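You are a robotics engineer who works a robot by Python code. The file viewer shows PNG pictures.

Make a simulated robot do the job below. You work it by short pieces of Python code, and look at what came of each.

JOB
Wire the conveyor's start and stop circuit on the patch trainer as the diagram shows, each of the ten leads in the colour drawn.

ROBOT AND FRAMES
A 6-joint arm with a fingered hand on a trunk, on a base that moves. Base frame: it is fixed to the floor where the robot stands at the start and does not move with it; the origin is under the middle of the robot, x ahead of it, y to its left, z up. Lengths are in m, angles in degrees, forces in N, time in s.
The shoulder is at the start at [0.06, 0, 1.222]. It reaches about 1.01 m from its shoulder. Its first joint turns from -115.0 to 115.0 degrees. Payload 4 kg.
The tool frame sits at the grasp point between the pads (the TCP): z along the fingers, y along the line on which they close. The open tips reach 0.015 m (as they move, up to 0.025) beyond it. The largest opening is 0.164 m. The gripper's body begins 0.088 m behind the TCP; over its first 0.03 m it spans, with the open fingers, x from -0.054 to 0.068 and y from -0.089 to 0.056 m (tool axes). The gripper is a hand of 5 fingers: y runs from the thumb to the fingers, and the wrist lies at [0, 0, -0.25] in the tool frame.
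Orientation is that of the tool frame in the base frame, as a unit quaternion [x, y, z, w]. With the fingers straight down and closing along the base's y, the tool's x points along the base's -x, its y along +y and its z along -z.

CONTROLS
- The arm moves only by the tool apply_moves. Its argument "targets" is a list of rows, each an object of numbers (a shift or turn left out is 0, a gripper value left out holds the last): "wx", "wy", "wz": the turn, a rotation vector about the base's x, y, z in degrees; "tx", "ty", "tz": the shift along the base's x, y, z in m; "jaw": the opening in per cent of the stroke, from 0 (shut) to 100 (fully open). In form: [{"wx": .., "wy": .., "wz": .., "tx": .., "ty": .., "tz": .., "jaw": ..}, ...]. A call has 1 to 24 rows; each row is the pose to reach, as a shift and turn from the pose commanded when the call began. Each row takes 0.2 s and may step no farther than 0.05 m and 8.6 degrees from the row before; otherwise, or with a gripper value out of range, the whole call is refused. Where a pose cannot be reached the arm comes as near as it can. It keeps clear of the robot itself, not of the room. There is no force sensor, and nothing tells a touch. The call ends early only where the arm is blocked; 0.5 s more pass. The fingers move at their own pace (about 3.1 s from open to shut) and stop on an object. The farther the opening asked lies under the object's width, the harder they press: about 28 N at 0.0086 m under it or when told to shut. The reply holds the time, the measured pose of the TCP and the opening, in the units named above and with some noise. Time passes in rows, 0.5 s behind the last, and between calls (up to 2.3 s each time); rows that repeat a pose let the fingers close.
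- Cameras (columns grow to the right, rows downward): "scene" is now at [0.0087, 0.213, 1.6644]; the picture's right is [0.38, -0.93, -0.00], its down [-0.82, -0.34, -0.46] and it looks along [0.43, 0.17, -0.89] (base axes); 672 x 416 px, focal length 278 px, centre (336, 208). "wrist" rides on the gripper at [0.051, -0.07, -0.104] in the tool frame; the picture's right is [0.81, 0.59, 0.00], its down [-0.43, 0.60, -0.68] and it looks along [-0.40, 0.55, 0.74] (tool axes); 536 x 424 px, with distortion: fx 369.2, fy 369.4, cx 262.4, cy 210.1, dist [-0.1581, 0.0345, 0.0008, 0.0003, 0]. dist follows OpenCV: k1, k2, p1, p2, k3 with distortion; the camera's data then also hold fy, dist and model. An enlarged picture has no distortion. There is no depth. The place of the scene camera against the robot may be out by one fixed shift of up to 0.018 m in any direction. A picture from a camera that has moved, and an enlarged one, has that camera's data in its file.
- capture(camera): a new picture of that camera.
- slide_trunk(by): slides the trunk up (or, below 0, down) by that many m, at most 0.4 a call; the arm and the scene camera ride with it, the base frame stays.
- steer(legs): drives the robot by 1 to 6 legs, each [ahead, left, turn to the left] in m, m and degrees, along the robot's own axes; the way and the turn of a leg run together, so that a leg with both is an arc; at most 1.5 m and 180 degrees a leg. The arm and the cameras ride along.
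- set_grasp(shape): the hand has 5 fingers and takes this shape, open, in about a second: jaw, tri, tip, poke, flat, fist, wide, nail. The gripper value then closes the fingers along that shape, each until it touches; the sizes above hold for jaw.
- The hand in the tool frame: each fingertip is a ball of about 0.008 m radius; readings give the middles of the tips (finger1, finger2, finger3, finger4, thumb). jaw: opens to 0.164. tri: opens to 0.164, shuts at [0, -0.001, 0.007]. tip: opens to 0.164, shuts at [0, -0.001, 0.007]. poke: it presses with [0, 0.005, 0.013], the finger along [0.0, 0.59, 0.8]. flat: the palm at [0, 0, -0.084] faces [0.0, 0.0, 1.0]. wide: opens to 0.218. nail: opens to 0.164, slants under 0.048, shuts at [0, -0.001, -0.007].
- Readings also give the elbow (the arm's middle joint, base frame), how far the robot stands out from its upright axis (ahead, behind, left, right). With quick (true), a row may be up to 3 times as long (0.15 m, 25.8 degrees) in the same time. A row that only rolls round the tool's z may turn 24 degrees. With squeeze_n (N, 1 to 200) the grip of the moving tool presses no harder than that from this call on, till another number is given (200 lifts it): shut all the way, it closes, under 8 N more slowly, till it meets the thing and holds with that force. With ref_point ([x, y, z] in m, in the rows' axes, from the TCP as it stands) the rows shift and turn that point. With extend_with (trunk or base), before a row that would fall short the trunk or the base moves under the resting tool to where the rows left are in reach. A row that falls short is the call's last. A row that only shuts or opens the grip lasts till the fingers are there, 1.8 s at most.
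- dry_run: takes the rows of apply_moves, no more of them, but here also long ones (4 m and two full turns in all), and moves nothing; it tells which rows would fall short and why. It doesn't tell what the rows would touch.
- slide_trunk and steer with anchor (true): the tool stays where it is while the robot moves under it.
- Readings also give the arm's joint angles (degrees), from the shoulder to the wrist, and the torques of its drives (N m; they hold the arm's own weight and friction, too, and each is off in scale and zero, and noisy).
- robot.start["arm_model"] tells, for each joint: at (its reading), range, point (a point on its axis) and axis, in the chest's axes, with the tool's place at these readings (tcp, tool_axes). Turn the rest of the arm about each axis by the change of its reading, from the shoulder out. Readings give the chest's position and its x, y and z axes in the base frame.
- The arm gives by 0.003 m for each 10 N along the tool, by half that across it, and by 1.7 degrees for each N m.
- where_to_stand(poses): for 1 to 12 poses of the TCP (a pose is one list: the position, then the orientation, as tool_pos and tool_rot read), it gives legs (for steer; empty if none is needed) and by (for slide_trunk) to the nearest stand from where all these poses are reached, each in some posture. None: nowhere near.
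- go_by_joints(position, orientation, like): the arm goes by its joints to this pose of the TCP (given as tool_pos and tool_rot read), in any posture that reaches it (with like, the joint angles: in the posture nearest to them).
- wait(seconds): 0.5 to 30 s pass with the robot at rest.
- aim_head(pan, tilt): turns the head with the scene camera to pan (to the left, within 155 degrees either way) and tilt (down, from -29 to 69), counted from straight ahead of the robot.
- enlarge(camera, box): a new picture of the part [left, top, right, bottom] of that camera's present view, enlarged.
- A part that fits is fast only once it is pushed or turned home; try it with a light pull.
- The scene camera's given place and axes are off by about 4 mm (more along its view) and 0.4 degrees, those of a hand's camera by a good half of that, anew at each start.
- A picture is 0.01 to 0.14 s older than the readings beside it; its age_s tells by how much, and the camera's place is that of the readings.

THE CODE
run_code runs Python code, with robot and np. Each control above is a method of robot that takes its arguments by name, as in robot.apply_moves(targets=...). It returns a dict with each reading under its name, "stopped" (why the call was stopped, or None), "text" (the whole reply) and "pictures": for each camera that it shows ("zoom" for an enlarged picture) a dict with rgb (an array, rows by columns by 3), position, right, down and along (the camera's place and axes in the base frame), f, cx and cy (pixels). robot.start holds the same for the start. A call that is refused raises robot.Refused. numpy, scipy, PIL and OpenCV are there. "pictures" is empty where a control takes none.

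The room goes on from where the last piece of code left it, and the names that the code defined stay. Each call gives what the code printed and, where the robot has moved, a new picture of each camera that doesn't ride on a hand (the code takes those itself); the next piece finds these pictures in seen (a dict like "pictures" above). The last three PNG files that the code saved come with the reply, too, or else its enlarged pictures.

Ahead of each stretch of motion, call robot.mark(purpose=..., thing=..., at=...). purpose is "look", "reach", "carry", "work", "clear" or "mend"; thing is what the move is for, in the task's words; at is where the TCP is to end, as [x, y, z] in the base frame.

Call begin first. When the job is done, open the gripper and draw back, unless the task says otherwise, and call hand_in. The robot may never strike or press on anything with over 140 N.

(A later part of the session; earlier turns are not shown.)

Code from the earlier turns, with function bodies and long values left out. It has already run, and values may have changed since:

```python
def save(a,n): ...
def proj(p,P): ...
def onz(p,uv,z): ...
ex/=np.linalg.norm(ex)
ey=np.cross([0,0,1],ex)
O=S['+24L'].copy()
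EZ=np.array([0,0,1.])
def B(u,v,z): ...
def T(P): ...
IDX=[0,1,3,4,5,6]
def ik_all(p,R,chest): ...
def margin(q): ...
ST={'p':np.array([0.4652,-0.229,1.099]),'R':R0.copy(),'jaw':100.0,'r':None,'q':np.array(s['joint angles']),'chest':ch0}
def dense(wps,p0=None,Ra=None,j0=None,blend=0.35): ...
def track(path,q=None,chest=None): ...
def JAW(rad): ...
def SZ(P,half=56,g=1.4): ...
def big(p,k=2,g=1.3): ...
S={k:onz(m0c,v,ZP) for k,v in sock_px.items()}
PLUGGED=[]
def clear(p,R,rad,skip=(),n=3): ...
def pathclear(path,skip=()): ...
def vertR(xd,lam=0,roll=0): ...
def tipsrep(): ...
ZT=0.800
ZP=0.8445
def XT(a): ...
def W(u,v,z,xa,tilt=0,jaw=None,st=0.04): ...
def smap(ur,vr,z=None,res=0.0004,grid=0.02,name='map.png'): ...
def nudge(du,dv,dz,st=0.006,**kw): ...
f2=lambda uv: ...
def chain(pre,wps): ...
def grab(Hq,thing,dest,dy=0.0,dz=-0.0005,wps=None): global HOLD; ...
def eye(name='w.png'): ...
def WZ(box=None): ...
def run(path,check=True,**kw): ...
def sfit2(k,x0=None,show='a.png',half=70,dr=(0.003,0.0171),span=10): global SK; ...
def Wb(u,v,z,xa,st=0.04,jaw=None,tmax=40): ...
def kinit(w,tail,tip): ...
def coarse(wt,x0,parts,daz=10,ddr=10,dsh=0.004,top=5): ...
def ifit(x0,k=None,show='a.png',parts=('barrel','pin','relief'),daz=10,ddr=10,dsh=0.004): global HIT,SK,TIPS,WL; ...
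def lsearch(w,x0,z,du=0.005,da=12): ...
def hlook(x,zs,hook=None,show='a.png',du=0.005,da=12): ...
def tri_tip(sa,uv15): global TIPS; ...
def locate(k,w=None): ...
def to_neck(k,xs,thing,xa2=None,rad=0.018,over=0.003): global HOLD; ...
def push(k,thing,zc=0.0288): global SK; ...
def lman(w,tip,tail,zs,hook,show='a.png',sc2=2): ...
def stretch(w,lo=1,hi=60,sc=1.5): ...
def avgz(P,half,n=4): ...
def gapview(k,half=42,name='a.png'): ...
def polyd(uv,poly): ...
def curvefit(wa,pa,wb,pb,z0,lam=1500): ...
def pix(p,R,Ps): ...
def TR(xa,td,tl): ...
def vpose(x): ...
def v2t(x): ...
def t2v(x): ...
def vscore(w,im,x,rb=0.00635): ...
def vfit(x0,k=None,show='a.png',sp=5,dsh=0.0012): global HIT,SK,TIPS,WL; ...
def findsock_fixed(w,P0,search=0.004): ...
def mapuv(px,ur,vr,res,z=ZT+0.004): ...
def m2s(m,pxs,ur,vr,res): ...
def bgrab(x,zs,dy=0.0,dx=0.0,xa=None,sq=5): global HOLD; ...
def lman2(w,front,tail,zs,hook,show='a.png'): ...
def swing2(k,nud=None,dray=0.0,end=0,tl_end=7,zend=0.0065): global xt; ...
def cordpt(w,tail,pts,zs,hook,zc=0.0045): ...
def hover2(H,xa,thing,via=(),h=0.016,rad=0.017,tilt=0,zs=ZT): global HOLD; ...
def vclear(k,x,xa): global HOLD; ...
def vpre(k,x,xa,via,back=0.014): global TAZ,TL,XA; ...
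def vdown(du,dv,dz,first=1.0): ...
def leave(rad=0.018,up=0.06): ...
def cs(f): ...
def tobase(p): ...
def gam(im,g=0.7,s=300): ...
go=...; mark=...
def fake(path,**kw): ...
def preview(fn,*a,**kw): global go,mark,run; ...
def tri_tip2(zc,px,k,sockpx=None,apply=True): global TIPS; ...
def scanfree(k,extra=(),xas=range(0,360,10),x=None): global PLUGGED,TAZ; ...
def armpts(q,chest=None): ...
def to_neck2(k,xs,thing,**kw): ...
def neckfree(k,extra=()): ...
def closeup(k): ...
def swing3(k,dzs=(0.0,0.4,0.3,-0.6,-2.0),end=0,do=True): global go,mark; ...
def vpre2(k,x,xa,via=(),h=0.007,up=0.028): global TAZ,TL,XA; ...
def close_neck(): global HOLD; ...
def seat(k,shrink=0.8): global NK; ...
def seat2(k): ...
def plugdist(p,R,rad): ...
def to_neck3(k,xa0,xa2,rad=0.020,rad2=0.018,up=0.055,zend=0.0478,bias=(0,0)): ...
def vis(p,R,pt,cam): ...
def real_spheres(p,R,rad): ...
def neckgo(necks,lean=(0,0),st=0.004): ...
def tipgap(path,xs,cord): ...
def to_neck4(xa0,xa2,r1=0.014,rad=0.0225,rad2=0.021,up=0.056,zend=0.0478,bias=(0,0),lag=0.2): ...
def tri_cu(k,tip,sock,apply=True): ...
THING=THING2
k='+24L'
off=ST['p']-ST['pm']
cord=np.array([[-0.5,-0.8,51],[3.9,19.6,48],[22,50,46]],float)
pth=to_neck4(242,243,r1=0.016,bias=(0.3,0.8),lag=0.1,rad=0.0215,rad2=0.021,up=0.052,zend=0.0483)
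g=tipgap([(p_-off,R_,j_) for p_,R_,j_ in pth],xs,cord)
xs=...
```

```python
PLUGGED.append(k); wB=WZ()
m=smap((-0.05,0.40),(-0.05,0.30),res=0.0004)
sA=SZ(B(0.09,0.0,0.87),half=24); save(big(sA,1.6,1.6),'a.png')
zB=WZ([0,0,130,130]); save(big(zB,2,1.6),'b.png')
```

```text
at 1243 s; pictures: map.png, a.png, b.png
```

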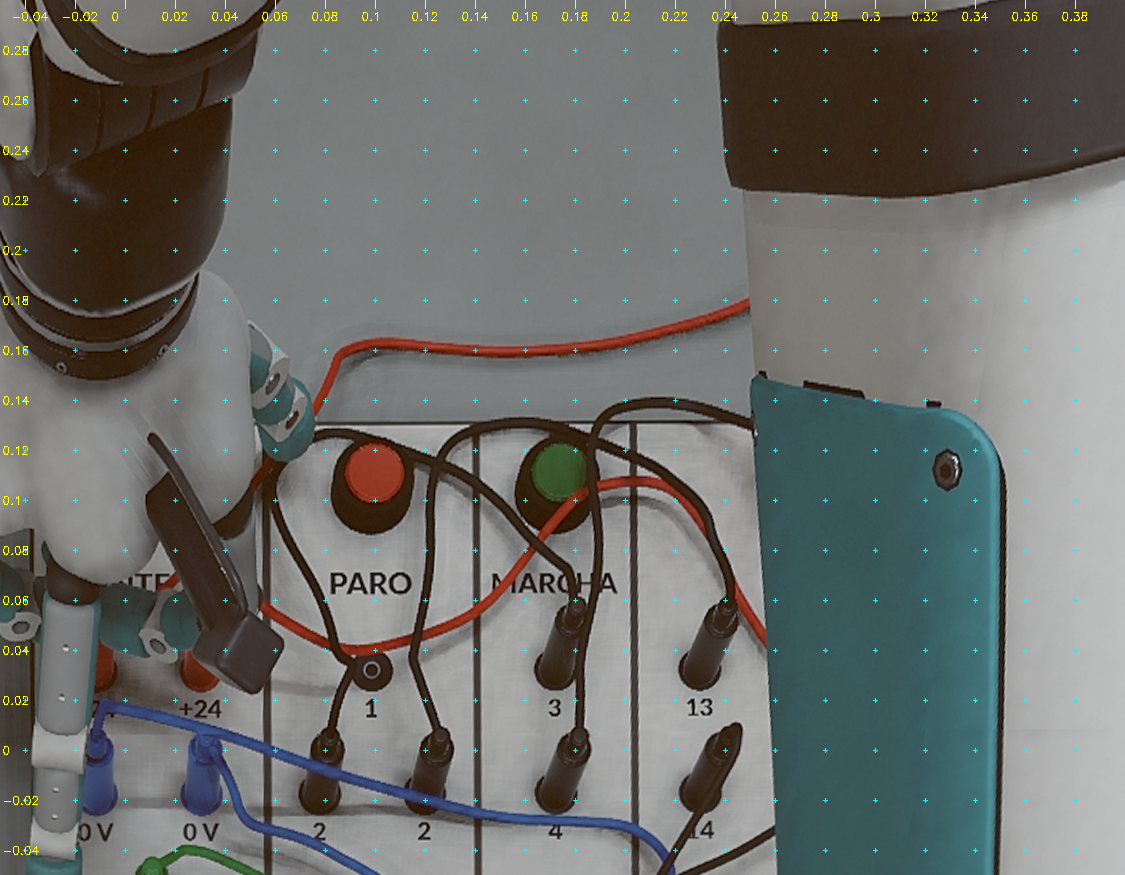

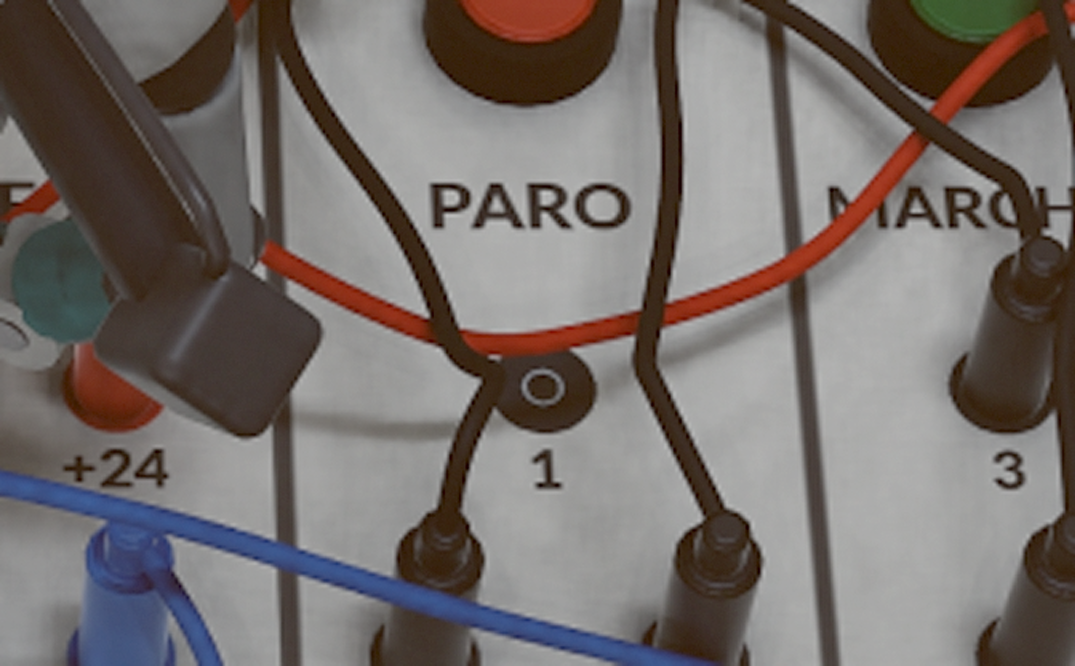

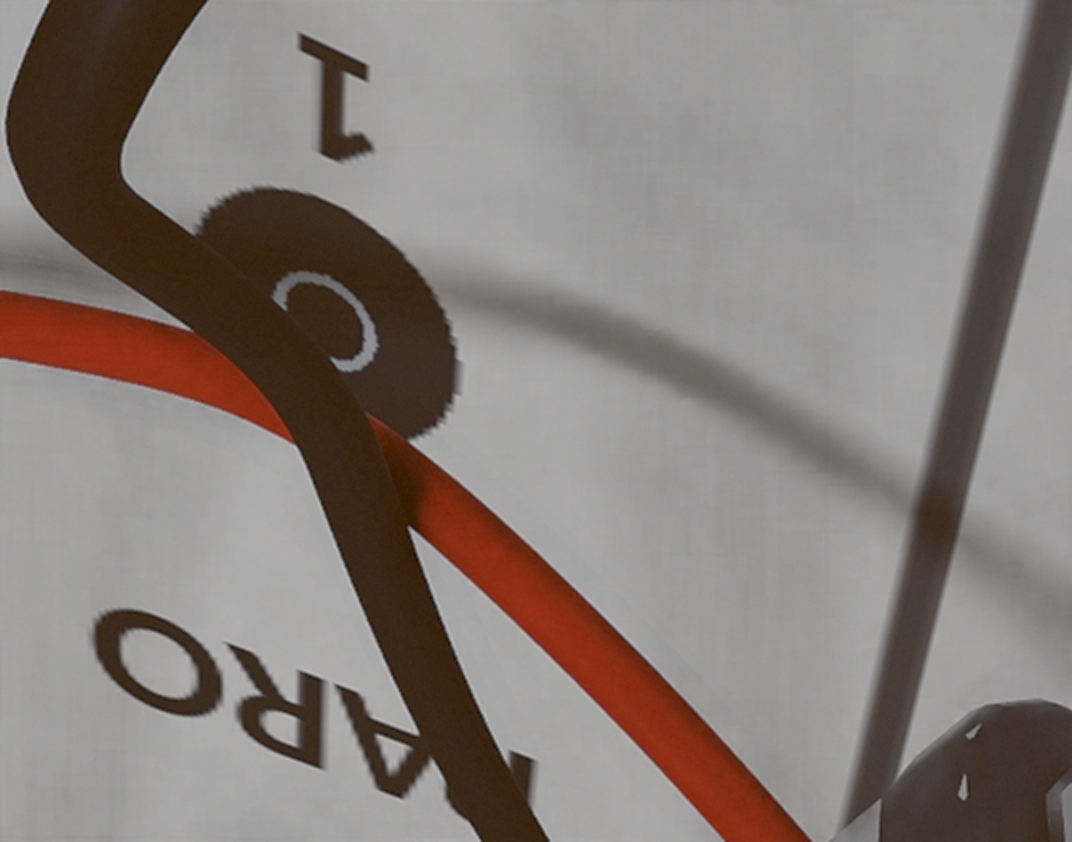

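```python
g2=lambda p:(np.array(p)+0.5)/2-0.5; g16=lambda p:(np.array(p)+0.5)/1.6-0.5
s0=onz(zB,g2((323,320)),ZP); sh=np.array([T(onz(zB,g2(p),ZP))-T(s0) for p in [(0,255),(100,258),(430,280),(550,310),(700,385),(930,520),(1060,620)]])*1000; print('shadow',np.round(sh[:,:2],1))
sa0=onz(sA,g16((543,388)),ZP); d0=S['1']-sa0
for p in [(270,256),(340,293),(420,328),(500,344),(560,340),(620,327),(700,303),(790,268)]:
    best=min((abs(T(onz(sA,g16(p),z)+d0)[1]*1000-T(S['1'])[1]*1000-np.interp(T(onz(sA,g16(p),z)+d0)[0]*1000-T(S['1'])[0]*1000,sh[::-1,0],sh[::-1,1])),z) for z in np.arange(ZP,ZP+0.06,0.0005))
    print(p,np.round((T(onz(sA,g16(p),best[1])+d0)-T(S['1']))*1000,1))
# black A leg: scene rays against the wrist picture
poly=np.array([(130,0),(70,110),(80,200),(200,290),(300,380),(360,500),(420,660),(510,830)],float); poly=np.concatenate([np.linspace(a_,b_,40) for a_,b_ in zip(poly[:-1],poly[1:])])
for p in [(452,500),(470,430),(492,378),(455,350),(435,305),(405,232),(350,155)]:
    best=min((np.linalg.norm(poly-((proj(zB,onz(sA,g16(p),z)+d0+(s0-S['1']))+0.5)*2-0.5),axis=1).min(),z) for z in np.arange(ZP,ZP+0.075,0.0005))
    print('blackA',p,round(best[0],1),np.round((T(onz(sA,g16(p),best[1])+d0)-T(S['1']))*1000,1))
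```

```text
shadow [[ 19.    5.1]
 [ 13.2   2.4]
 [ -6.3  -6. ]
 [-13.5  -7.6]
 [-23.2  -7. ]
 [-39.2  -4.8]
 [-49.5  -1.6]]
(270, 256) [-44.   -3.4  41.5]
(340, 293) [-33.4  -5.6  35. ]
(420, 328) [-21.2  -7.2  28. ]
(500, 344) [-8.8 -6.4 22.5]
(560, 340) [ 0.6 -3.1 18.5]
(620, 327) [10.1  1.2 15.5]
(700, 303) [22.3  5.2 16. ]
(790, 268) [34.5  5.  26. ]
blackA (452, 500) 281.1 [-19.1 -44.8  41.5]
blackA (470, 430) 21.8 [-17.3 -39.8  52.5]
blackA (492, 378) 0.8 [-13.6 -29.9  50.5]
blackA (455, 350) 1.1 [-17.5 -18.9  40.5]
blackA (435, 305) 2.1 [-19.8  -8.9  37. ]
blackA (405, 232) 1.7 [-22.9   8.8  29.5]
blackA (350, 155) 182.4 [-30.8  21.2  31.5]
at 1243 s; pictures: none, as the robot has not moved
```

```python
HOLD=False
pre=leave()
Rp=TR(252,90,36); f1=np.array([0.1133,-0.037,-0.0114]); print('z axis',np.round(T(O+Rp[:,2]),2),'tip-tcp',np.round(T(O+Rp@f1),3))
def FP(du,dv,h,st): return (S['1']+0.001*(du*ex+dv*ey+h*EZ)-Rp@f1,Rp,JAW(0.017),st)
wps=[(B(0.03,0.06,1.0),TR(247,90,18),JAW(0.017),0.035),FP(-2,-18,80,0.035),FP(-2,-18,48,0.016)]
path=chain(pre,wps); print(len(pre),len(path),track(path)[1:],pathclear(path[len(pre):]),pathclear(path[:len(pre)],skip=('plug +24L',)))
p3=chain(path,[FP(-2,-18,12,0.012),FP(-1,5,10,0.008),FP(0,30,9.5,0.008),FP(0,24,30,0.01),FP(0,20,80,0.025)])[len(path):]
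print(len(p3),track(path+p3)[1:]); print([clear(p_,R_,0.017,skip=('box',),n=1) for p_,R_,_ in p3][::2])
```

```text
z axis [ 0.    0.59 -0.81] tip-tcp [ 0.    -0.103 -0.061]
6 13 (np.float64(65.51711694852283), np.float64(17.030895394285864)) [((0.0252, 'plug 2L', 'tip-18'), 6), ((0.0324, 'plug 2L', 'tip-18'), 5)] [((0.0084, 'plug +24R', 'f270'), 0), ((0.0097, 'plug +24R', 'f270'), 1)]
14 (np.float64(65.51711694852283), np.float64(11.653157370214018))
[[(0.0217, 'plug 2L', 'tip-18')], [(0.0225, 'plug 2L', 'f-18')], [(0.0335, 'plug 2L', 'f-18')], [(0.0281, 'paro', 'f-18')], [(0.0134, 'paro', 'f-18')], [(0.0138, 'paro', 'tip-18')], [(0.0396, 'paro', 'tip-18')]]
at 1243 s; pictures: none, as the robot has not moved
```

```python
for td,tl in ((50,38),(40,40),(30,40),(20,41),(0,42)):
    xa=td+180-18; Rp=TR(xa,td,tl)
    wps=[(B(0.05,0.04,1.0),TR((243+xa)/2,td,tl/2),JAW(0.017),0.035),FP(-2,-18,80,0.035),FP(-2,-18,48,0.016)]
    path=chain(pre,wps); p3=chain(path,[FP(-2,-18,12,0.012),FP(-1,5,10,0.008),FP(0,30,9.5,0.008),FP(0,24,30,0.01),FP(0,20,80,0.025)])[len(path):]
    qs,mx,mg=track(path+p3); print(td,tl,len(path),round(mx,1),round(mg,1),np.round(qs[-8][IDX]),pathclear(path[len(pre):])[0],min(clear(p_,R_,0.017,skip=('box',),n=1) for p_,R_,_ in p3),np.round(T(p3[3][0]),3))
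```

```text
50 38 15 17.2 19.2 [-16.  35. 122. -89.  31.  67.] ((0.0258, 'plug 2L', 'tip-18'), 8) [(0.0116, 'paro', 'tip-18')] [0.156 0.072 0.921]
40 40 16 14.1 20.1 [-18.  35. 121. -81.  37.  69.] ((0.0255, 'plug 2R', 'tip-18'), 9) [(0.012, 'paro', 'tip-18')] [0.167 0.059 0.924]
30 40 17 12.1 22.0 [-18.  36. 119. -72.  41.  69.] ((0.025, 'plug 2R', 'tip-18'), 10) [(0.0124, 'paro', 'tip-18')] [0.176 0.045 0.924]
20 41 18 11.8 24.0 [-19.  37. 117. -64.  47.  71.] ((0.0245, 'plug 2R', 'tip-18'), 11) [(0.013, 'paro', 'tip-18')] [0.183 0.029 0.926]
0 42 20 11.5 19.0 [-19.  40. 112. -49.  57.  75.] ((0.0235, 'plug 2R', 'tip-18'), 13) [(0.0141, 'paro', 'tip-18')] [ 0.187 -0.005  0.928]
at 1243 s; pictures: none, as the robot has not moved
```

```python
td,tl=40,40; xa=td+180-18; Rp=TR(xa,td,tl)
wps=[(B(0.05,0.04,1.0),TR((243+xa)/2,td,tl/2),JAW(0.017),0.035),FP(-2,-18,85,0.035),FP(-2,-18,55,0.016)]
path=chain(pre,wps)
mark('clear',THING,pre[-1][0]); run(path[:len(pre)])
T3='red cord that hangs over socket 1'
mark('reach',T3,FP(-2,-18,12,0)[0]); run(path[len(pre):]); tipsrep()
print('tip',np.round(1000*(T(ST['pm']+ST['Rm']@ST['tips'][0])-T(S['1'])),1))
sA=SZ(B(0.09,0.01,0.87),half=30); save(big(sA,1.6,1.6),'a.png'); w=eye()
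```

```text
t 1244.8 err mm [ 0.2 -1.4  2.1] deg 0.47 w 0.0208 q [-23  28 114   0  38 -40]
t 1247.2 err mm [ 0.9 -0.8 -0.3] deg 0.21 w 0.0191 q [-19  26 128 -77  38  65]
tips r [116.7  17.4  16.5 119.9  18.1] az [ -17.9   54.8  124.7 -161.8  -90. ] z [ -9.   -8.3  -6.7 -10.4  -7.4] tcp [0.1672 0.0514 0.9671] tq [-0.37, -22.85, -0.07, -5.44]
tip [  1.1 -16.5  54.8]
at 1247 s; pictures: scene, a.png, w.png
```

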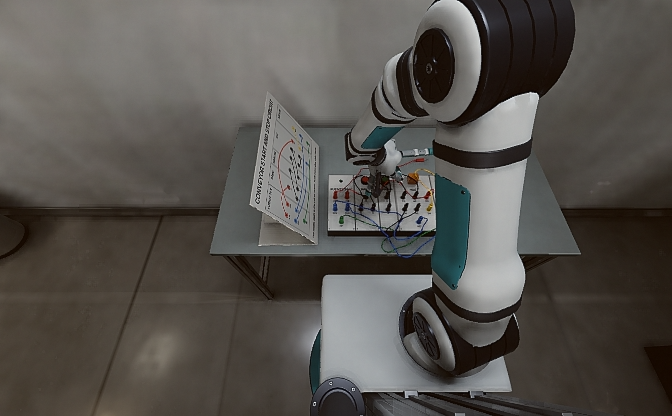

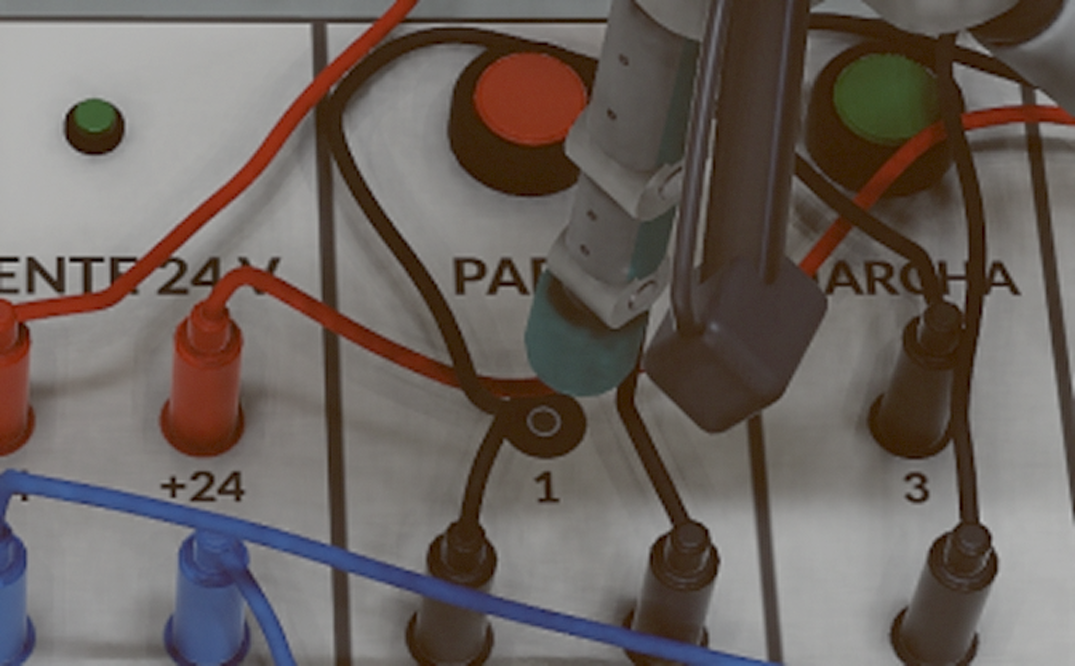

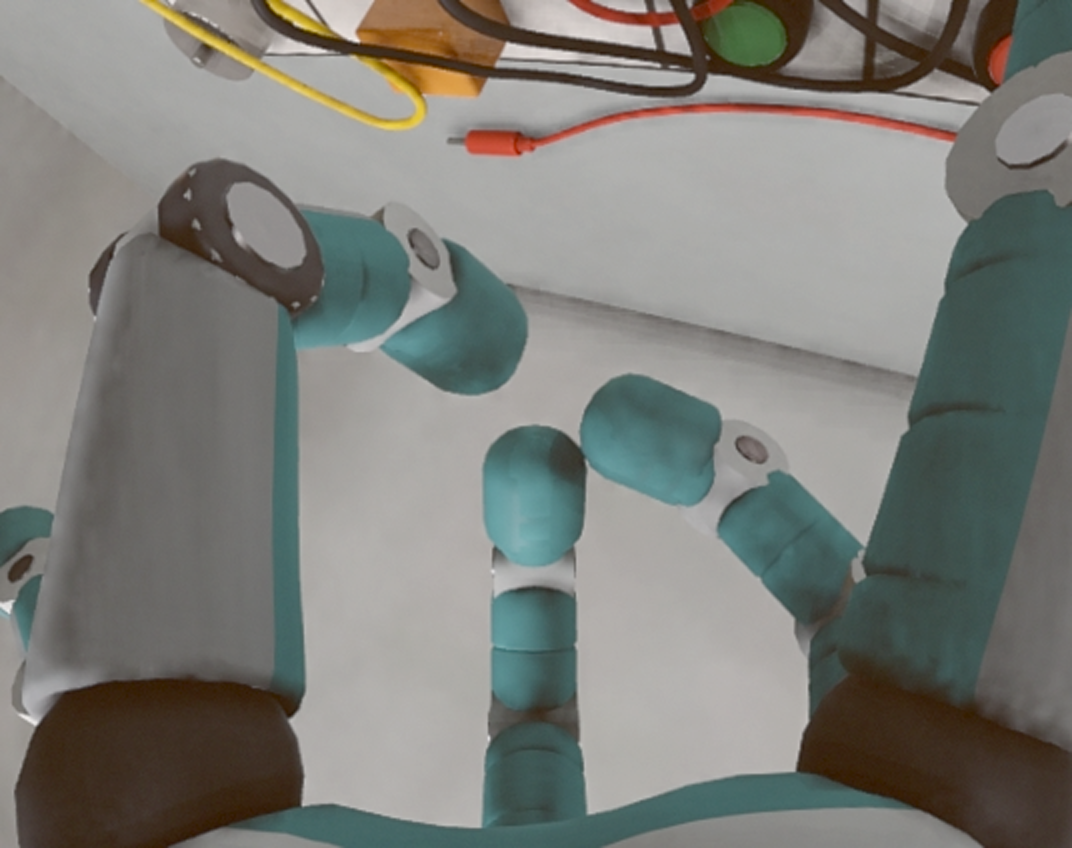

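```python
tipw=ST['pm']+ST['Rm']@ST['tips'][0]
print('proj tip',np.round((proj(sA,tipw)+0.5)*1.6-0.5),'proj sock',np.round((proj(sA,S['1'])+0.5)*1.6-0.5))
d0=S['1']-onz(sA,g16((543,421)),ZP); print(np.round(T(O+d0)*1000,1)); print('seen tip',np.round(1000*(T(onz(sA,g16((583,343)),tipw[2])+d0)-T(S['1'])),1))
m=smap((0.10,0.42),(0.08,0.30),res=0.0003)
w=WZ(); print([np.round(T(onz(w,f2(p),ZT+0.006)),4) for p in [(448,141),(533,145),(560,133),(600,119)]])
```

```text
proj tip [581. 337.] proj sock [541. 420.]
[-0.3  0.2  0. ]
seen tip [  1.1 -17.6  54.8]
[array([0.3427, 0.2022, 0.806 ]), array([0.29  , 0.1978, 0.806 ]), array([0.2715, 0.1863, 0.806 ]), array([0.2478, 0.1736, 0.806 ])]
at 1247 s; pictures: map.png
```

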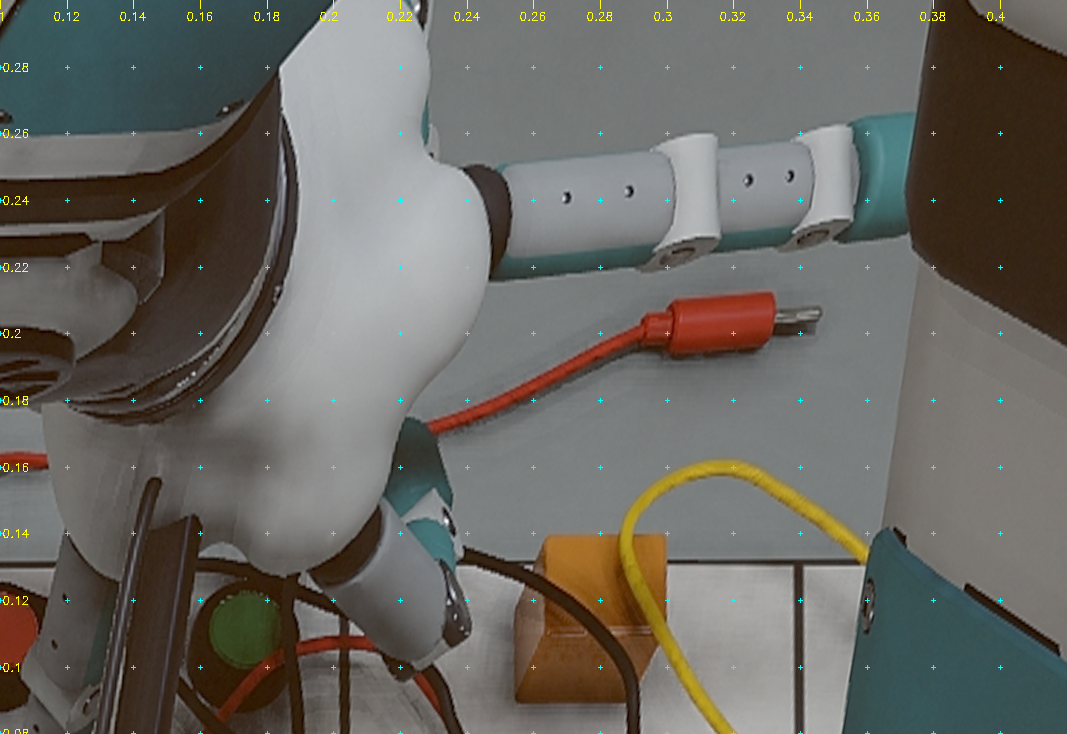

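```python
f1=ST['Rm'].T@(tipw-ST['p'])   # fingertip as measured, from the commanded pose
f1=Rp.T@(tipw-ST['p'])
wps=[FP(-2.5,-20,40,0.012),FP(-2,-19,12,0.012),FP(-1,5,10.5,0.008),FP(-1,30,10,0.007)]
p3=dense(wps); print(len(p3),track(p3)[1:],min(clear(p_,R_,0.017,skip=('box',),n=1) for p_,R_,_ in p3))
mark('work',T3,wps[-1][0]); run(p3)
print('tip',np.round(1000*(T(ST['pm']+ST['Rm']@ST['tips'][0])-T(S['1'])),1))
sA=SZ(B(0.09,0.02,0.86),half=30); save(big(sA,1.6,1.6),'a.png')
```

```text
11 (np.float64(2.69270587371156), np.float64(19.677922385829206)) [(0.0116, 'paro', 'f-18')]
t 1249.8 err mm [ 0.5 -0.3 -0.1] deg 0.28 w 0.0191 q [-17  36 118 -79  37  66]
tip [-1.4 30.5 10.3]
at 1250 s; pictures: scene, a.png
```

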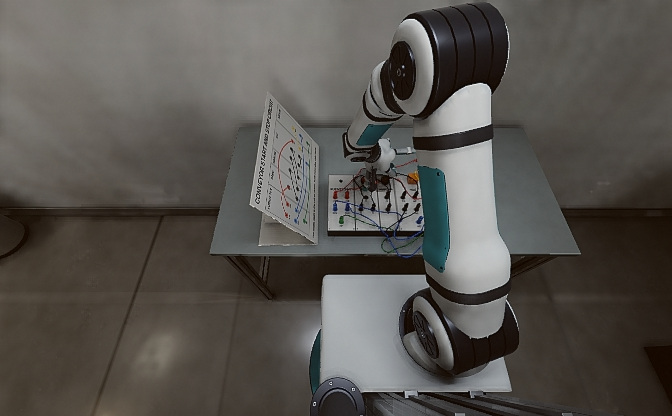

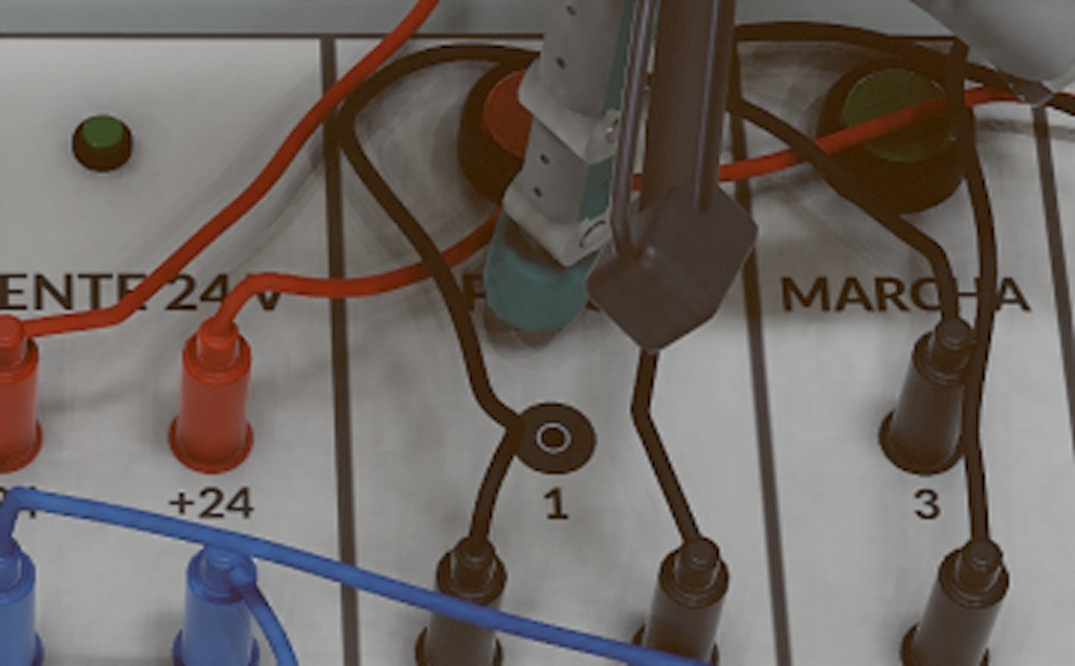

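```python
wps=[FP(-1.5,24,22,0.008),FP(-2,20,50,0.014),FP(0,24,85,0.025)]
mark('clear',T3,wps[-1][0]); go(wps)
sA=SZ(B(0.09,0.02,0.86),half=30); save(big(sA,1.6,1.6),'a.png')
```

```text
t 1251.4 err mm [0.4 0.4 1.6] deg 0.19 w 0.0191 q [-17  25 121 -69  39  53]
at 1251 s; pictures: scene, a.png
```

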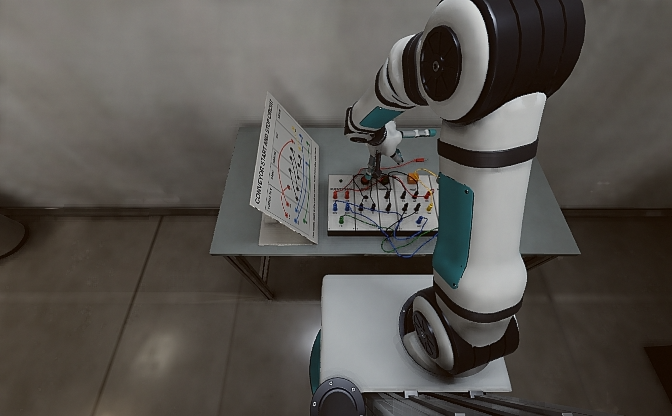

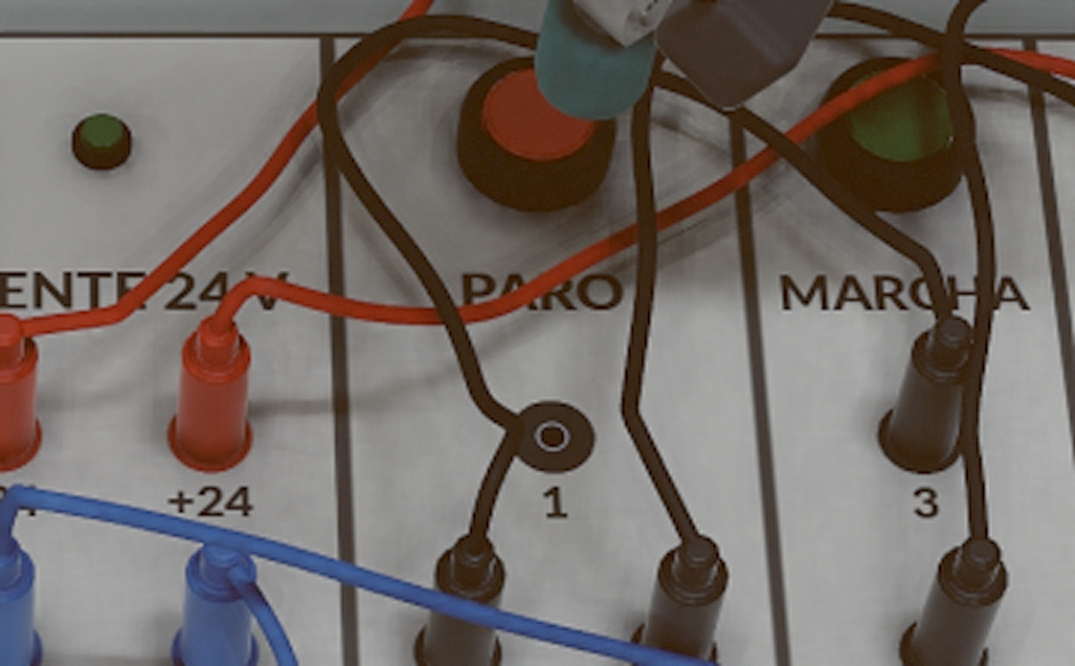

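```python
wps=[(B(0.21,0.15,1.02),TR(160,40,12),JAW(0.017),0.035),W(0.255,0.195,0.98,85),W(0.276,0.192,0.90,32),W(0.276,0.192,0.832,27,st=0.02)]
path=dense(wps); qs,mx,mg=track(path); print(len(path),mx,mg,pathclear(path),clear(B(0.276,0.191,0.803),vertR(XT(27)),0.017,skip=('bench',)))
mark('reach',THING,B(0.276,0.191,0.803)); run(path)
w=WZ(); save(big(w,2,1.6),'w.png'); s=SZ(B(0.26,0.18,0.805),half=36); save(big(s,1.6,1.6),'b.png')
```

```text
27 9.216869110382731 25.988730162903607 [((0.017, 'bench', 'tip54'), 26), ((0.0365, 'bench', 'tip54'), 25)] [(0.0207, 'box', 'f126'), (0.0337, 'relay', 'f126'), (0.0645, 'motor', 'f54')]
t 1257.6 err mm [-0.7 -2.   0.7] deg 0.19 w 0.0191 q [  9  59  77   0  44 144]
at 1258 s; pictures: scene, w.png, b.png
```

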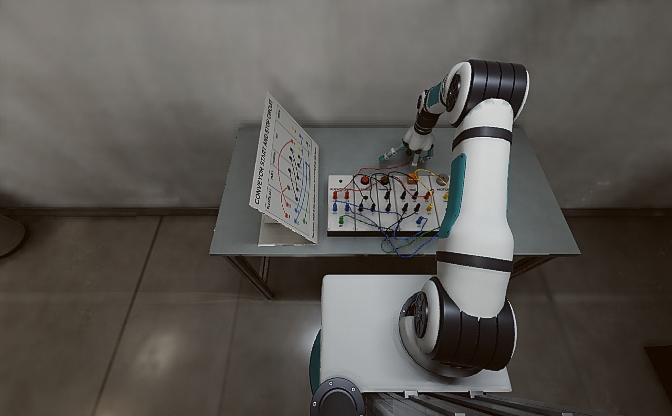

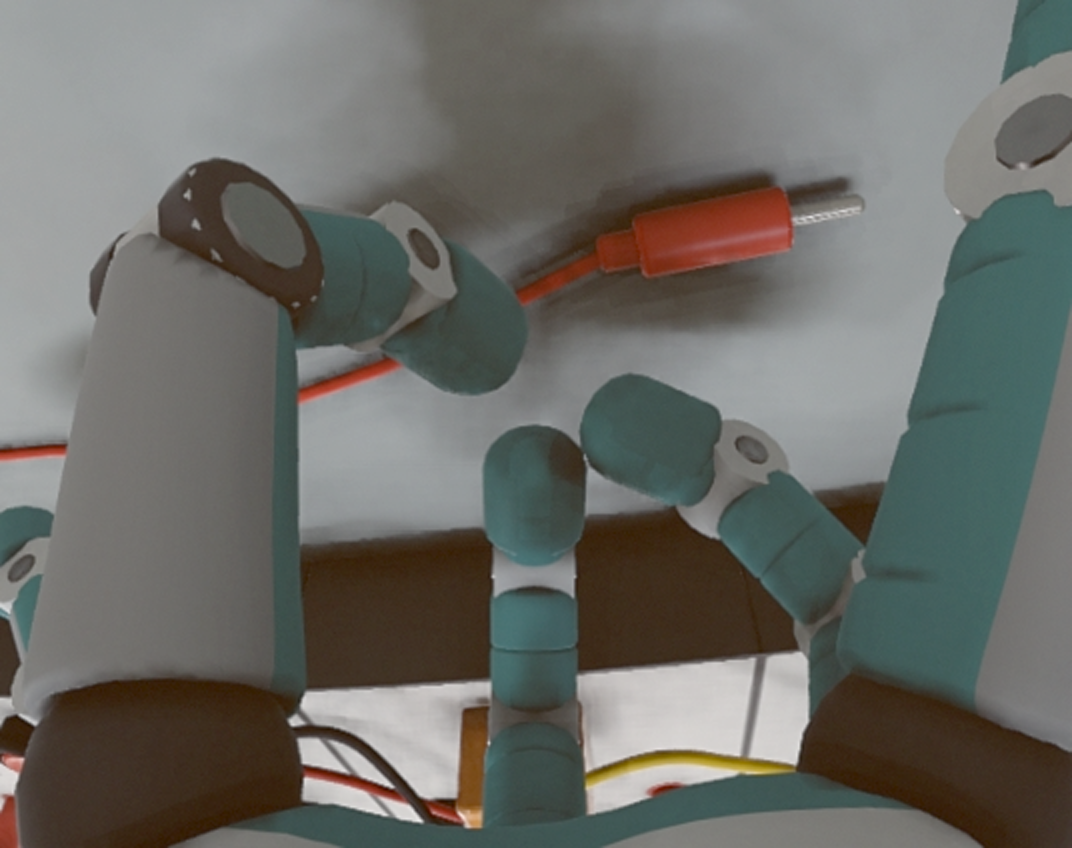

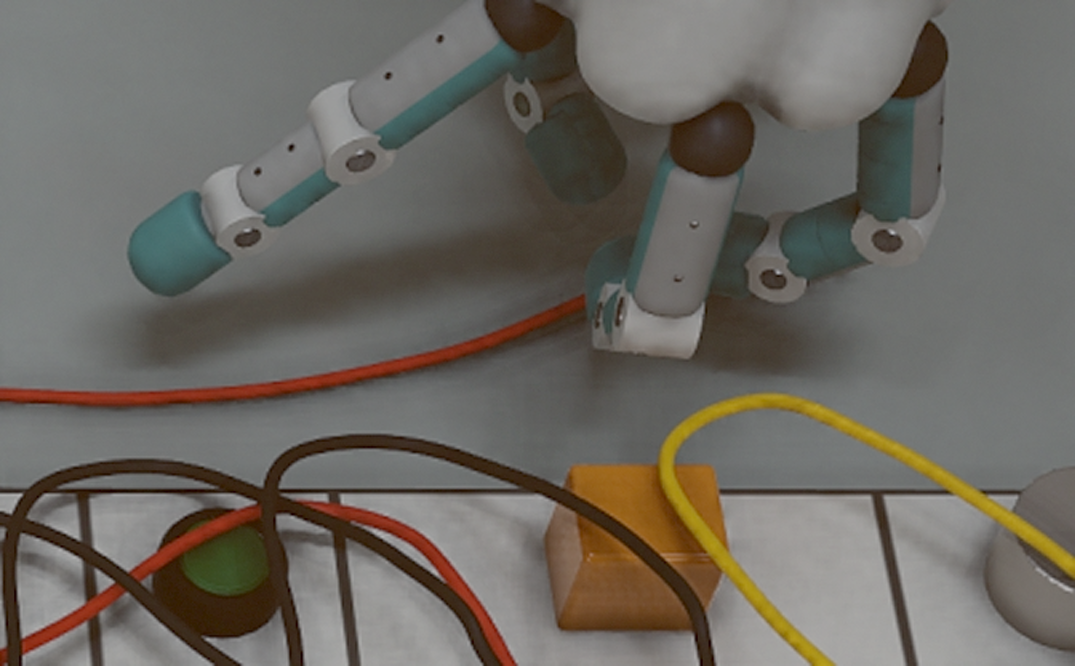

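```python
H,a=cordpt(w,(600,256),[(560,278),(522,298),(395,364),(305,395)],ZT,0.026,zc=0.0048)
print([ (j.get('range') if isinstance(j,dict) else j) for j in (robot.start['arm_model']['joints'] if isinstance(robot.start['arm_model'],dict) and 'joints' in robot.start['arm_model'] else [])])
for xa in (-25,-20,-17,-14,-10,-5,0):
    for td,tl in ((0,0),(0,4),(180,4),(180,7)):
        so=ik_all(H,TR(xa,td,tl),ST['chest']); b=max(so,key=margin); print(xa,td,tl,np.round(b[IDX]),round(margin(b),1),end=' | ')
    print()
print([(xa,vclear('1',np.array([0.0185,-0.003,0.003,89,0]),xa)[0][:3]) for xa in range(200,345,5)])
```

```text
hook [0.2739 0.1917 0.803 ] cord dir 23 s [ 8. 18. 27. 61. 86.] in tool [-0.5 -2.2 29.7]
[]
-25 0 0 [   9.   63.   74.    0.   42. -164.] 8.3 | -25 0 4 [   7.   63.   75.   -6.   41. -158.] 14.4 | -25 180 4 [  10.   64.   74.    6.   43. -169.] 2.6 | -25 180 7 [  12.   64.   73.   10.   45. -173.] -1.5 | 
-20 0 0 [   9.   63.   74.    0.   42. -169.] 3.3 | -20 0 4 [   7.   63.   75.   -6.   41. -163.] 9.4 | -20 180 4 [  10.   64.   74.    6.   43. -174.] -2.5 | -20 180 7 [  12.   64.   73. -170.  -45.    2.] -6.2 | 
-17 0 0 [   9.   63.   74.    0.   42. -172.] 0.3 | -17 0 4 [   7.   63.   75.   -6.   41. -166.] 6.3 | -17 180 4 [  10.   64.   74.    6.   43. -177.] -5.5 | -17 180 7 [  12.   64.   73. -170.  -45.   -1.] -6.2 | 
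-14 0 0 [   9.   63.   74.    0.   42. -175.] -2.7 | -14 0 4 [   7.   63.   75.   -6.   41. -169.] 3.3 | -14 180 4 [ 10.  64.  74.   6.  43. 180.] -7.5 | -14 180 7 [ 12.  64.  73.  10.  45. 176.] -3.5 | 
-10 0 0 [   9.   63.   74.    0.   42. -179.] -6.7 | -10 0 4 [   7.   63.   75.   -6.   41. -173.] -0.7 | -10 180 4 [ 10.  64.  74.   6.  43. 176.] -3.5 | -10 180 7 [ 12.  64.  73.  10.  45. 172.] 0.5 | 
-5 0 0 [  9.  63.  74.   0.  42. 176.] -4.3 | -5 0 4 [   7.   63.   75.   -6.   41. -178.] -5.7 | -5 180 4 [ 10.  64.  74.   6.  43. 171.] 1.5 | -5 180 7 [ 12.  64.  73.  10.  45. 166.] 5.5 | 
0 0 0 [  9.  63.  74.   0.  42. 171.] 0.7 | 0 0 4 [  7.  63.  75.  -6.  41. 177.] -5.3 | 0 180 4 [ 10.  64.  74.   6.  43. 166.] 6.5 | 0 180 7 [ 12.  64.  73.  10.  45. 161.] 10.5 | 
[(200, (-0.0039, 'plug 0VR', 'f-18')), (205, (-0.0003, 'plug 0VR', 'f-18')), (210, (-0.0029, 'plug PEL', 'tip-18')), (215, (0.0015, 'plug PEL', 'tip-18')), (220, (0.01, 'plug PEL', 'tip-18')), (225, (0.0074, 'marcha', 'tip198')), (230, (0.0027, 'marcha', 'tip198')), (235, (0.002, 'marcha', 'tip198')), (240, (0.002, 'marcha', 'tip198')), (245, (0.002, 'marcha', 'tip198')), (250, (0.002, 'marcha', 'tip198')), (255, (0.0036, 'marcha', 'tip198')), (260, (0.0091, 'marcha', 'tip198')), (265, (0.0116, 'plug 2R', 'f-18')), (270, (0.0104, 'plug 2R', 'f-18')), (275, (0.0104, 'plug 2R', 'f-18')), (280, (0.0079, 'paro', 'tip198')), (285, (0.0066, 'paro', 'tip198')), (290, (0.0065, 'paro', 'tip198')), (295, (0.0055, 'plug 4', 'tip-18')), (300, (-0.001, 'plug 4', 'f-18')), (305, (-0.0065, 'plug 4', 'f-18')), (310, (-0.008, 'plug 4', 'f-18')), (315, (-0.0031, 'plug 4', 'f-18')), (320, (0.0036, 'plug 4', 'f-18')), (325, (0.0055, 'plug 14', 'tip-18')), (330, (0.0008, 'plug 3', 'tip-18')), (335, (-0.0041, 'plug 3', 'tip-18')),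 (340, (-0.0059, 'plug 3', 'tip-18'))]
at 1258 s; pictures: none, as the robot has not moved
```

```python
cd=XT(a); cn=np.cross(EZ,cd); Hq=H-0.001*cd-0.005*cn
Rg=TR(-13,0,4); top=B(T(Hq)[0],T(Hq)[1],0.935)
up=dense([(B(0.276,0.192,0.875),vertR(XT(35)),None,0.04),(top,vertR(XT(52)),JAW(0.021),0.04)])
roll=[(top,vertR(XT(x_)),JAW(0.021)) for x_ in np.linspace(52,322,13)[1:]]
path=chain(up+roll,[(Hq+0.075*EZ,TR(338,0,3),None,0.035),(Hq+0.04*EZ,Rg,None,0.03),(Hq+0.016*EZ,Rg,None,0.015)])
qs,mx,mg=track(path); print(len(path),mx,mg,np.round(qs[:,6]),pathclear(path),clear(Hq,Rg,0.021,skip=('bench',)))
mark('reach',THING,Hq); run(path)
w=WZ(); save(big(w,2,1.6),'w.png'); s=SZ(B(0.27,0.19,0.805),half=30); save(big(s,1.6,1.6),'b.png'); tipsrep()
tp=np.array([ST['pm']+ST['Rm']@t_ for t_ in ST['tips']]); print(np.round(1000*np.c_[(tp-H)@cd,(tp-H)@cn,tp[:,2]-ZT],1))
```

```text
21 22.51272034737579 2.016165252416158 [ 138.  132.  125.  119.   97.   74.   52.   29.    7.  -16.  -38.  -61.  -83. -106. -128. -151. -157. -162. -168. -170. -170.] [((0.0029, 'bench', 'tip126'), 20), ((0.0175, 'bench', 'tip126'), 19)] [(0.0203, 'box', 'f54'), (0.0366, 'relay', 'f54'), (0.058, 'motor', 'f54')]
t 1262.1 err mm [-1.5  2.6  0.4] deg 0.24 w 0.026 q [   7   60   78   -6   42 -170]
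tips r [116.7  21.1  20.7 119.9  20.9] az [ -17.9   52.3  125.2 -161.8  -90.5] z [ -9.   -8.   -6.  -10.4  -7.9] tcp [0.2734 0.1893 0.8194] tq [-0.94, -38.47, -0.11, -7.88]
[[108.7 -37.8  36.6]
 [ -1.3 -22.8  28.1]
 [-21.3  -8.5  24.3]
 [-72.   95.5  22.2]
 [ 10.2  15.3  27.5]]
at 1262 s; pictures: scene, w.png, b.png
```

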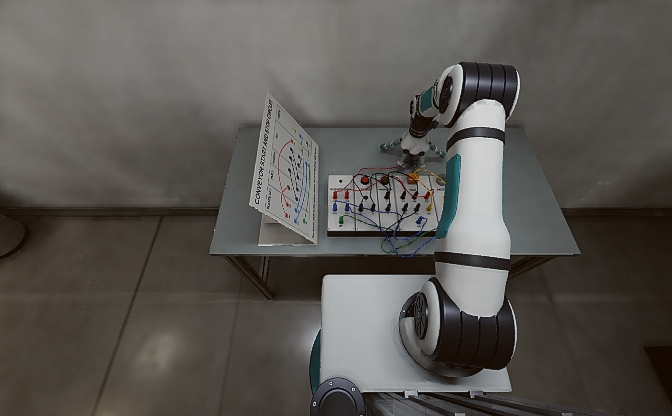

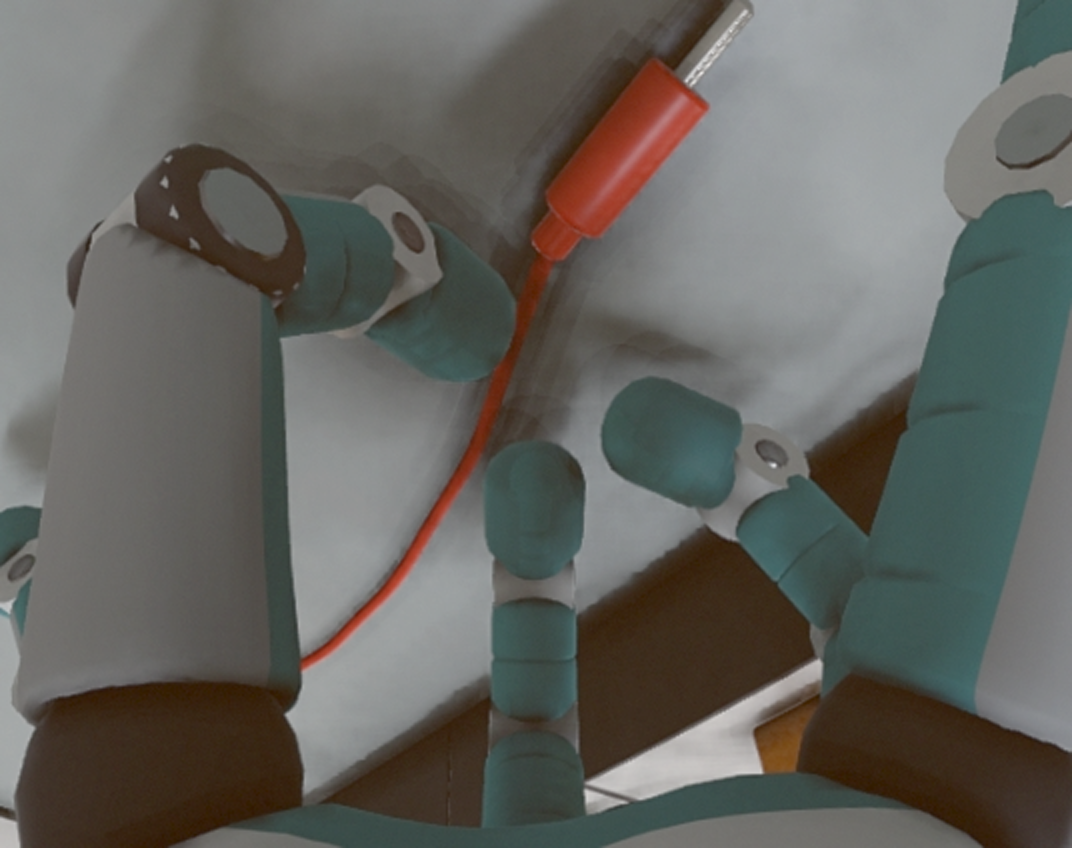

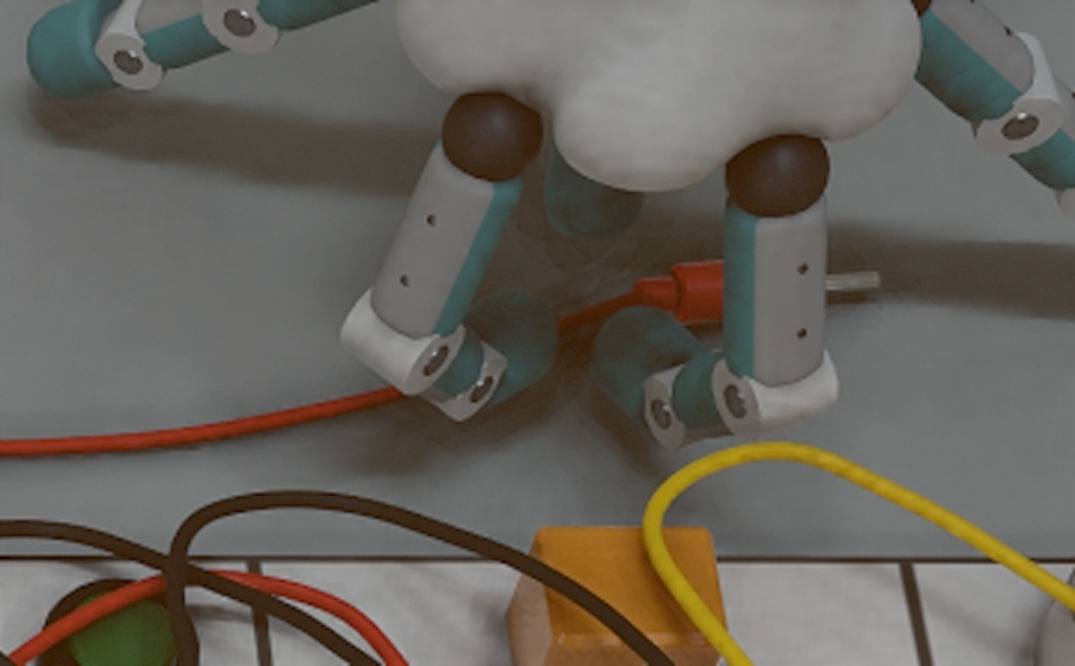

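```python
H,a=cordpt(w,(549,252),[(535,292),(515,350),(495,402),(470,465),(440,515)],ZT,0.026,zc=0.0048)
cd=XT(a); cn=np.cross(EZ,cd)
print(np.round(1000*np.c_[(tp-H)@cd,(tp-H)@cn,tp[:,2]-ZT],1)); print('tcp',np.round(1000*np.array([(ST['pm']-H)@cd,(ST['pm']-H)@cn]),1))
P_=np.array([onz(w,f2(p),ZT+0.0048) for p in [(535,292),(515,350),(495,402),(470,465),(440,515)]]); print(np.round(1000*np.c_[(P_-H)@cd,(P_-H)@cn],1))
```

```text
hook [0.2745 0.1928 0.803 ] cord dir 25 s [ 8. 17. 31. 45. 64. 83.] in tool [-0.8 -3.4 16.4]
[[106.6 -41.7  36.6]
 [ -3.  -23.5  28.1]
 [-22.5  -8.6  24.3]
 [-70.2  96.7  22.2]
 [  9.6  14.3  27.5]]
tcp [-2.5 -2.7]
[[  8.6   0. ]
 [ -5.2  -0. ]
 [-19.2   0.4]
 [-38.3   1.2]
 [-56.3   4.3]]
at 1262 s; pictures: none, as the robot has not moved
```

```python
k='1'; Hq=H-0.0008*cd-0.0052*cn
grab(Hq,THING,S[k]+0.06*EZ,wps=[(B(0.262,0.19,0.90),TR(-22,0,1),0,0.025)])
w=eye(); tipsrep(); s=SZ(B(0.18,0.15,0.85),half=56); save(big(s,1.6,1.6),'a.png')
```

```text
t 1264.3 err mm [0.2 0.6 0.7] deg 0.18 w 0.0 q [   8   62   77   -6   41 -170]
tips r [116.7   7.8   8.1 119.9   7.5] az [ -17.9   44.5  139.  -161.8  -93.8] z [ -9.   -3.9  -3.7 -10.4  -5. ] tcp [0.2777 0.1856 0.8032] tq [-1.16, -35.26, 0.14, -6.91]
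t 1267.1 err mm [ 0.7  0.8 -0.9] deg 0.53 w 0.0 q [   7   52   80   -2   49 -164]
tips r [107.    7.2   7.3 107.1   7.5] az [ -17.7   41.6  147.8 -162.3  -93.8] z [-1.4 -4.3 -2.4 -2.  -5. ] tcp [0.2627 0.1908 0.8991] tq [-0.78, -36.24, -0.33, -9.18]
at 1270 s; pictures: scene, w.png, a.png
```

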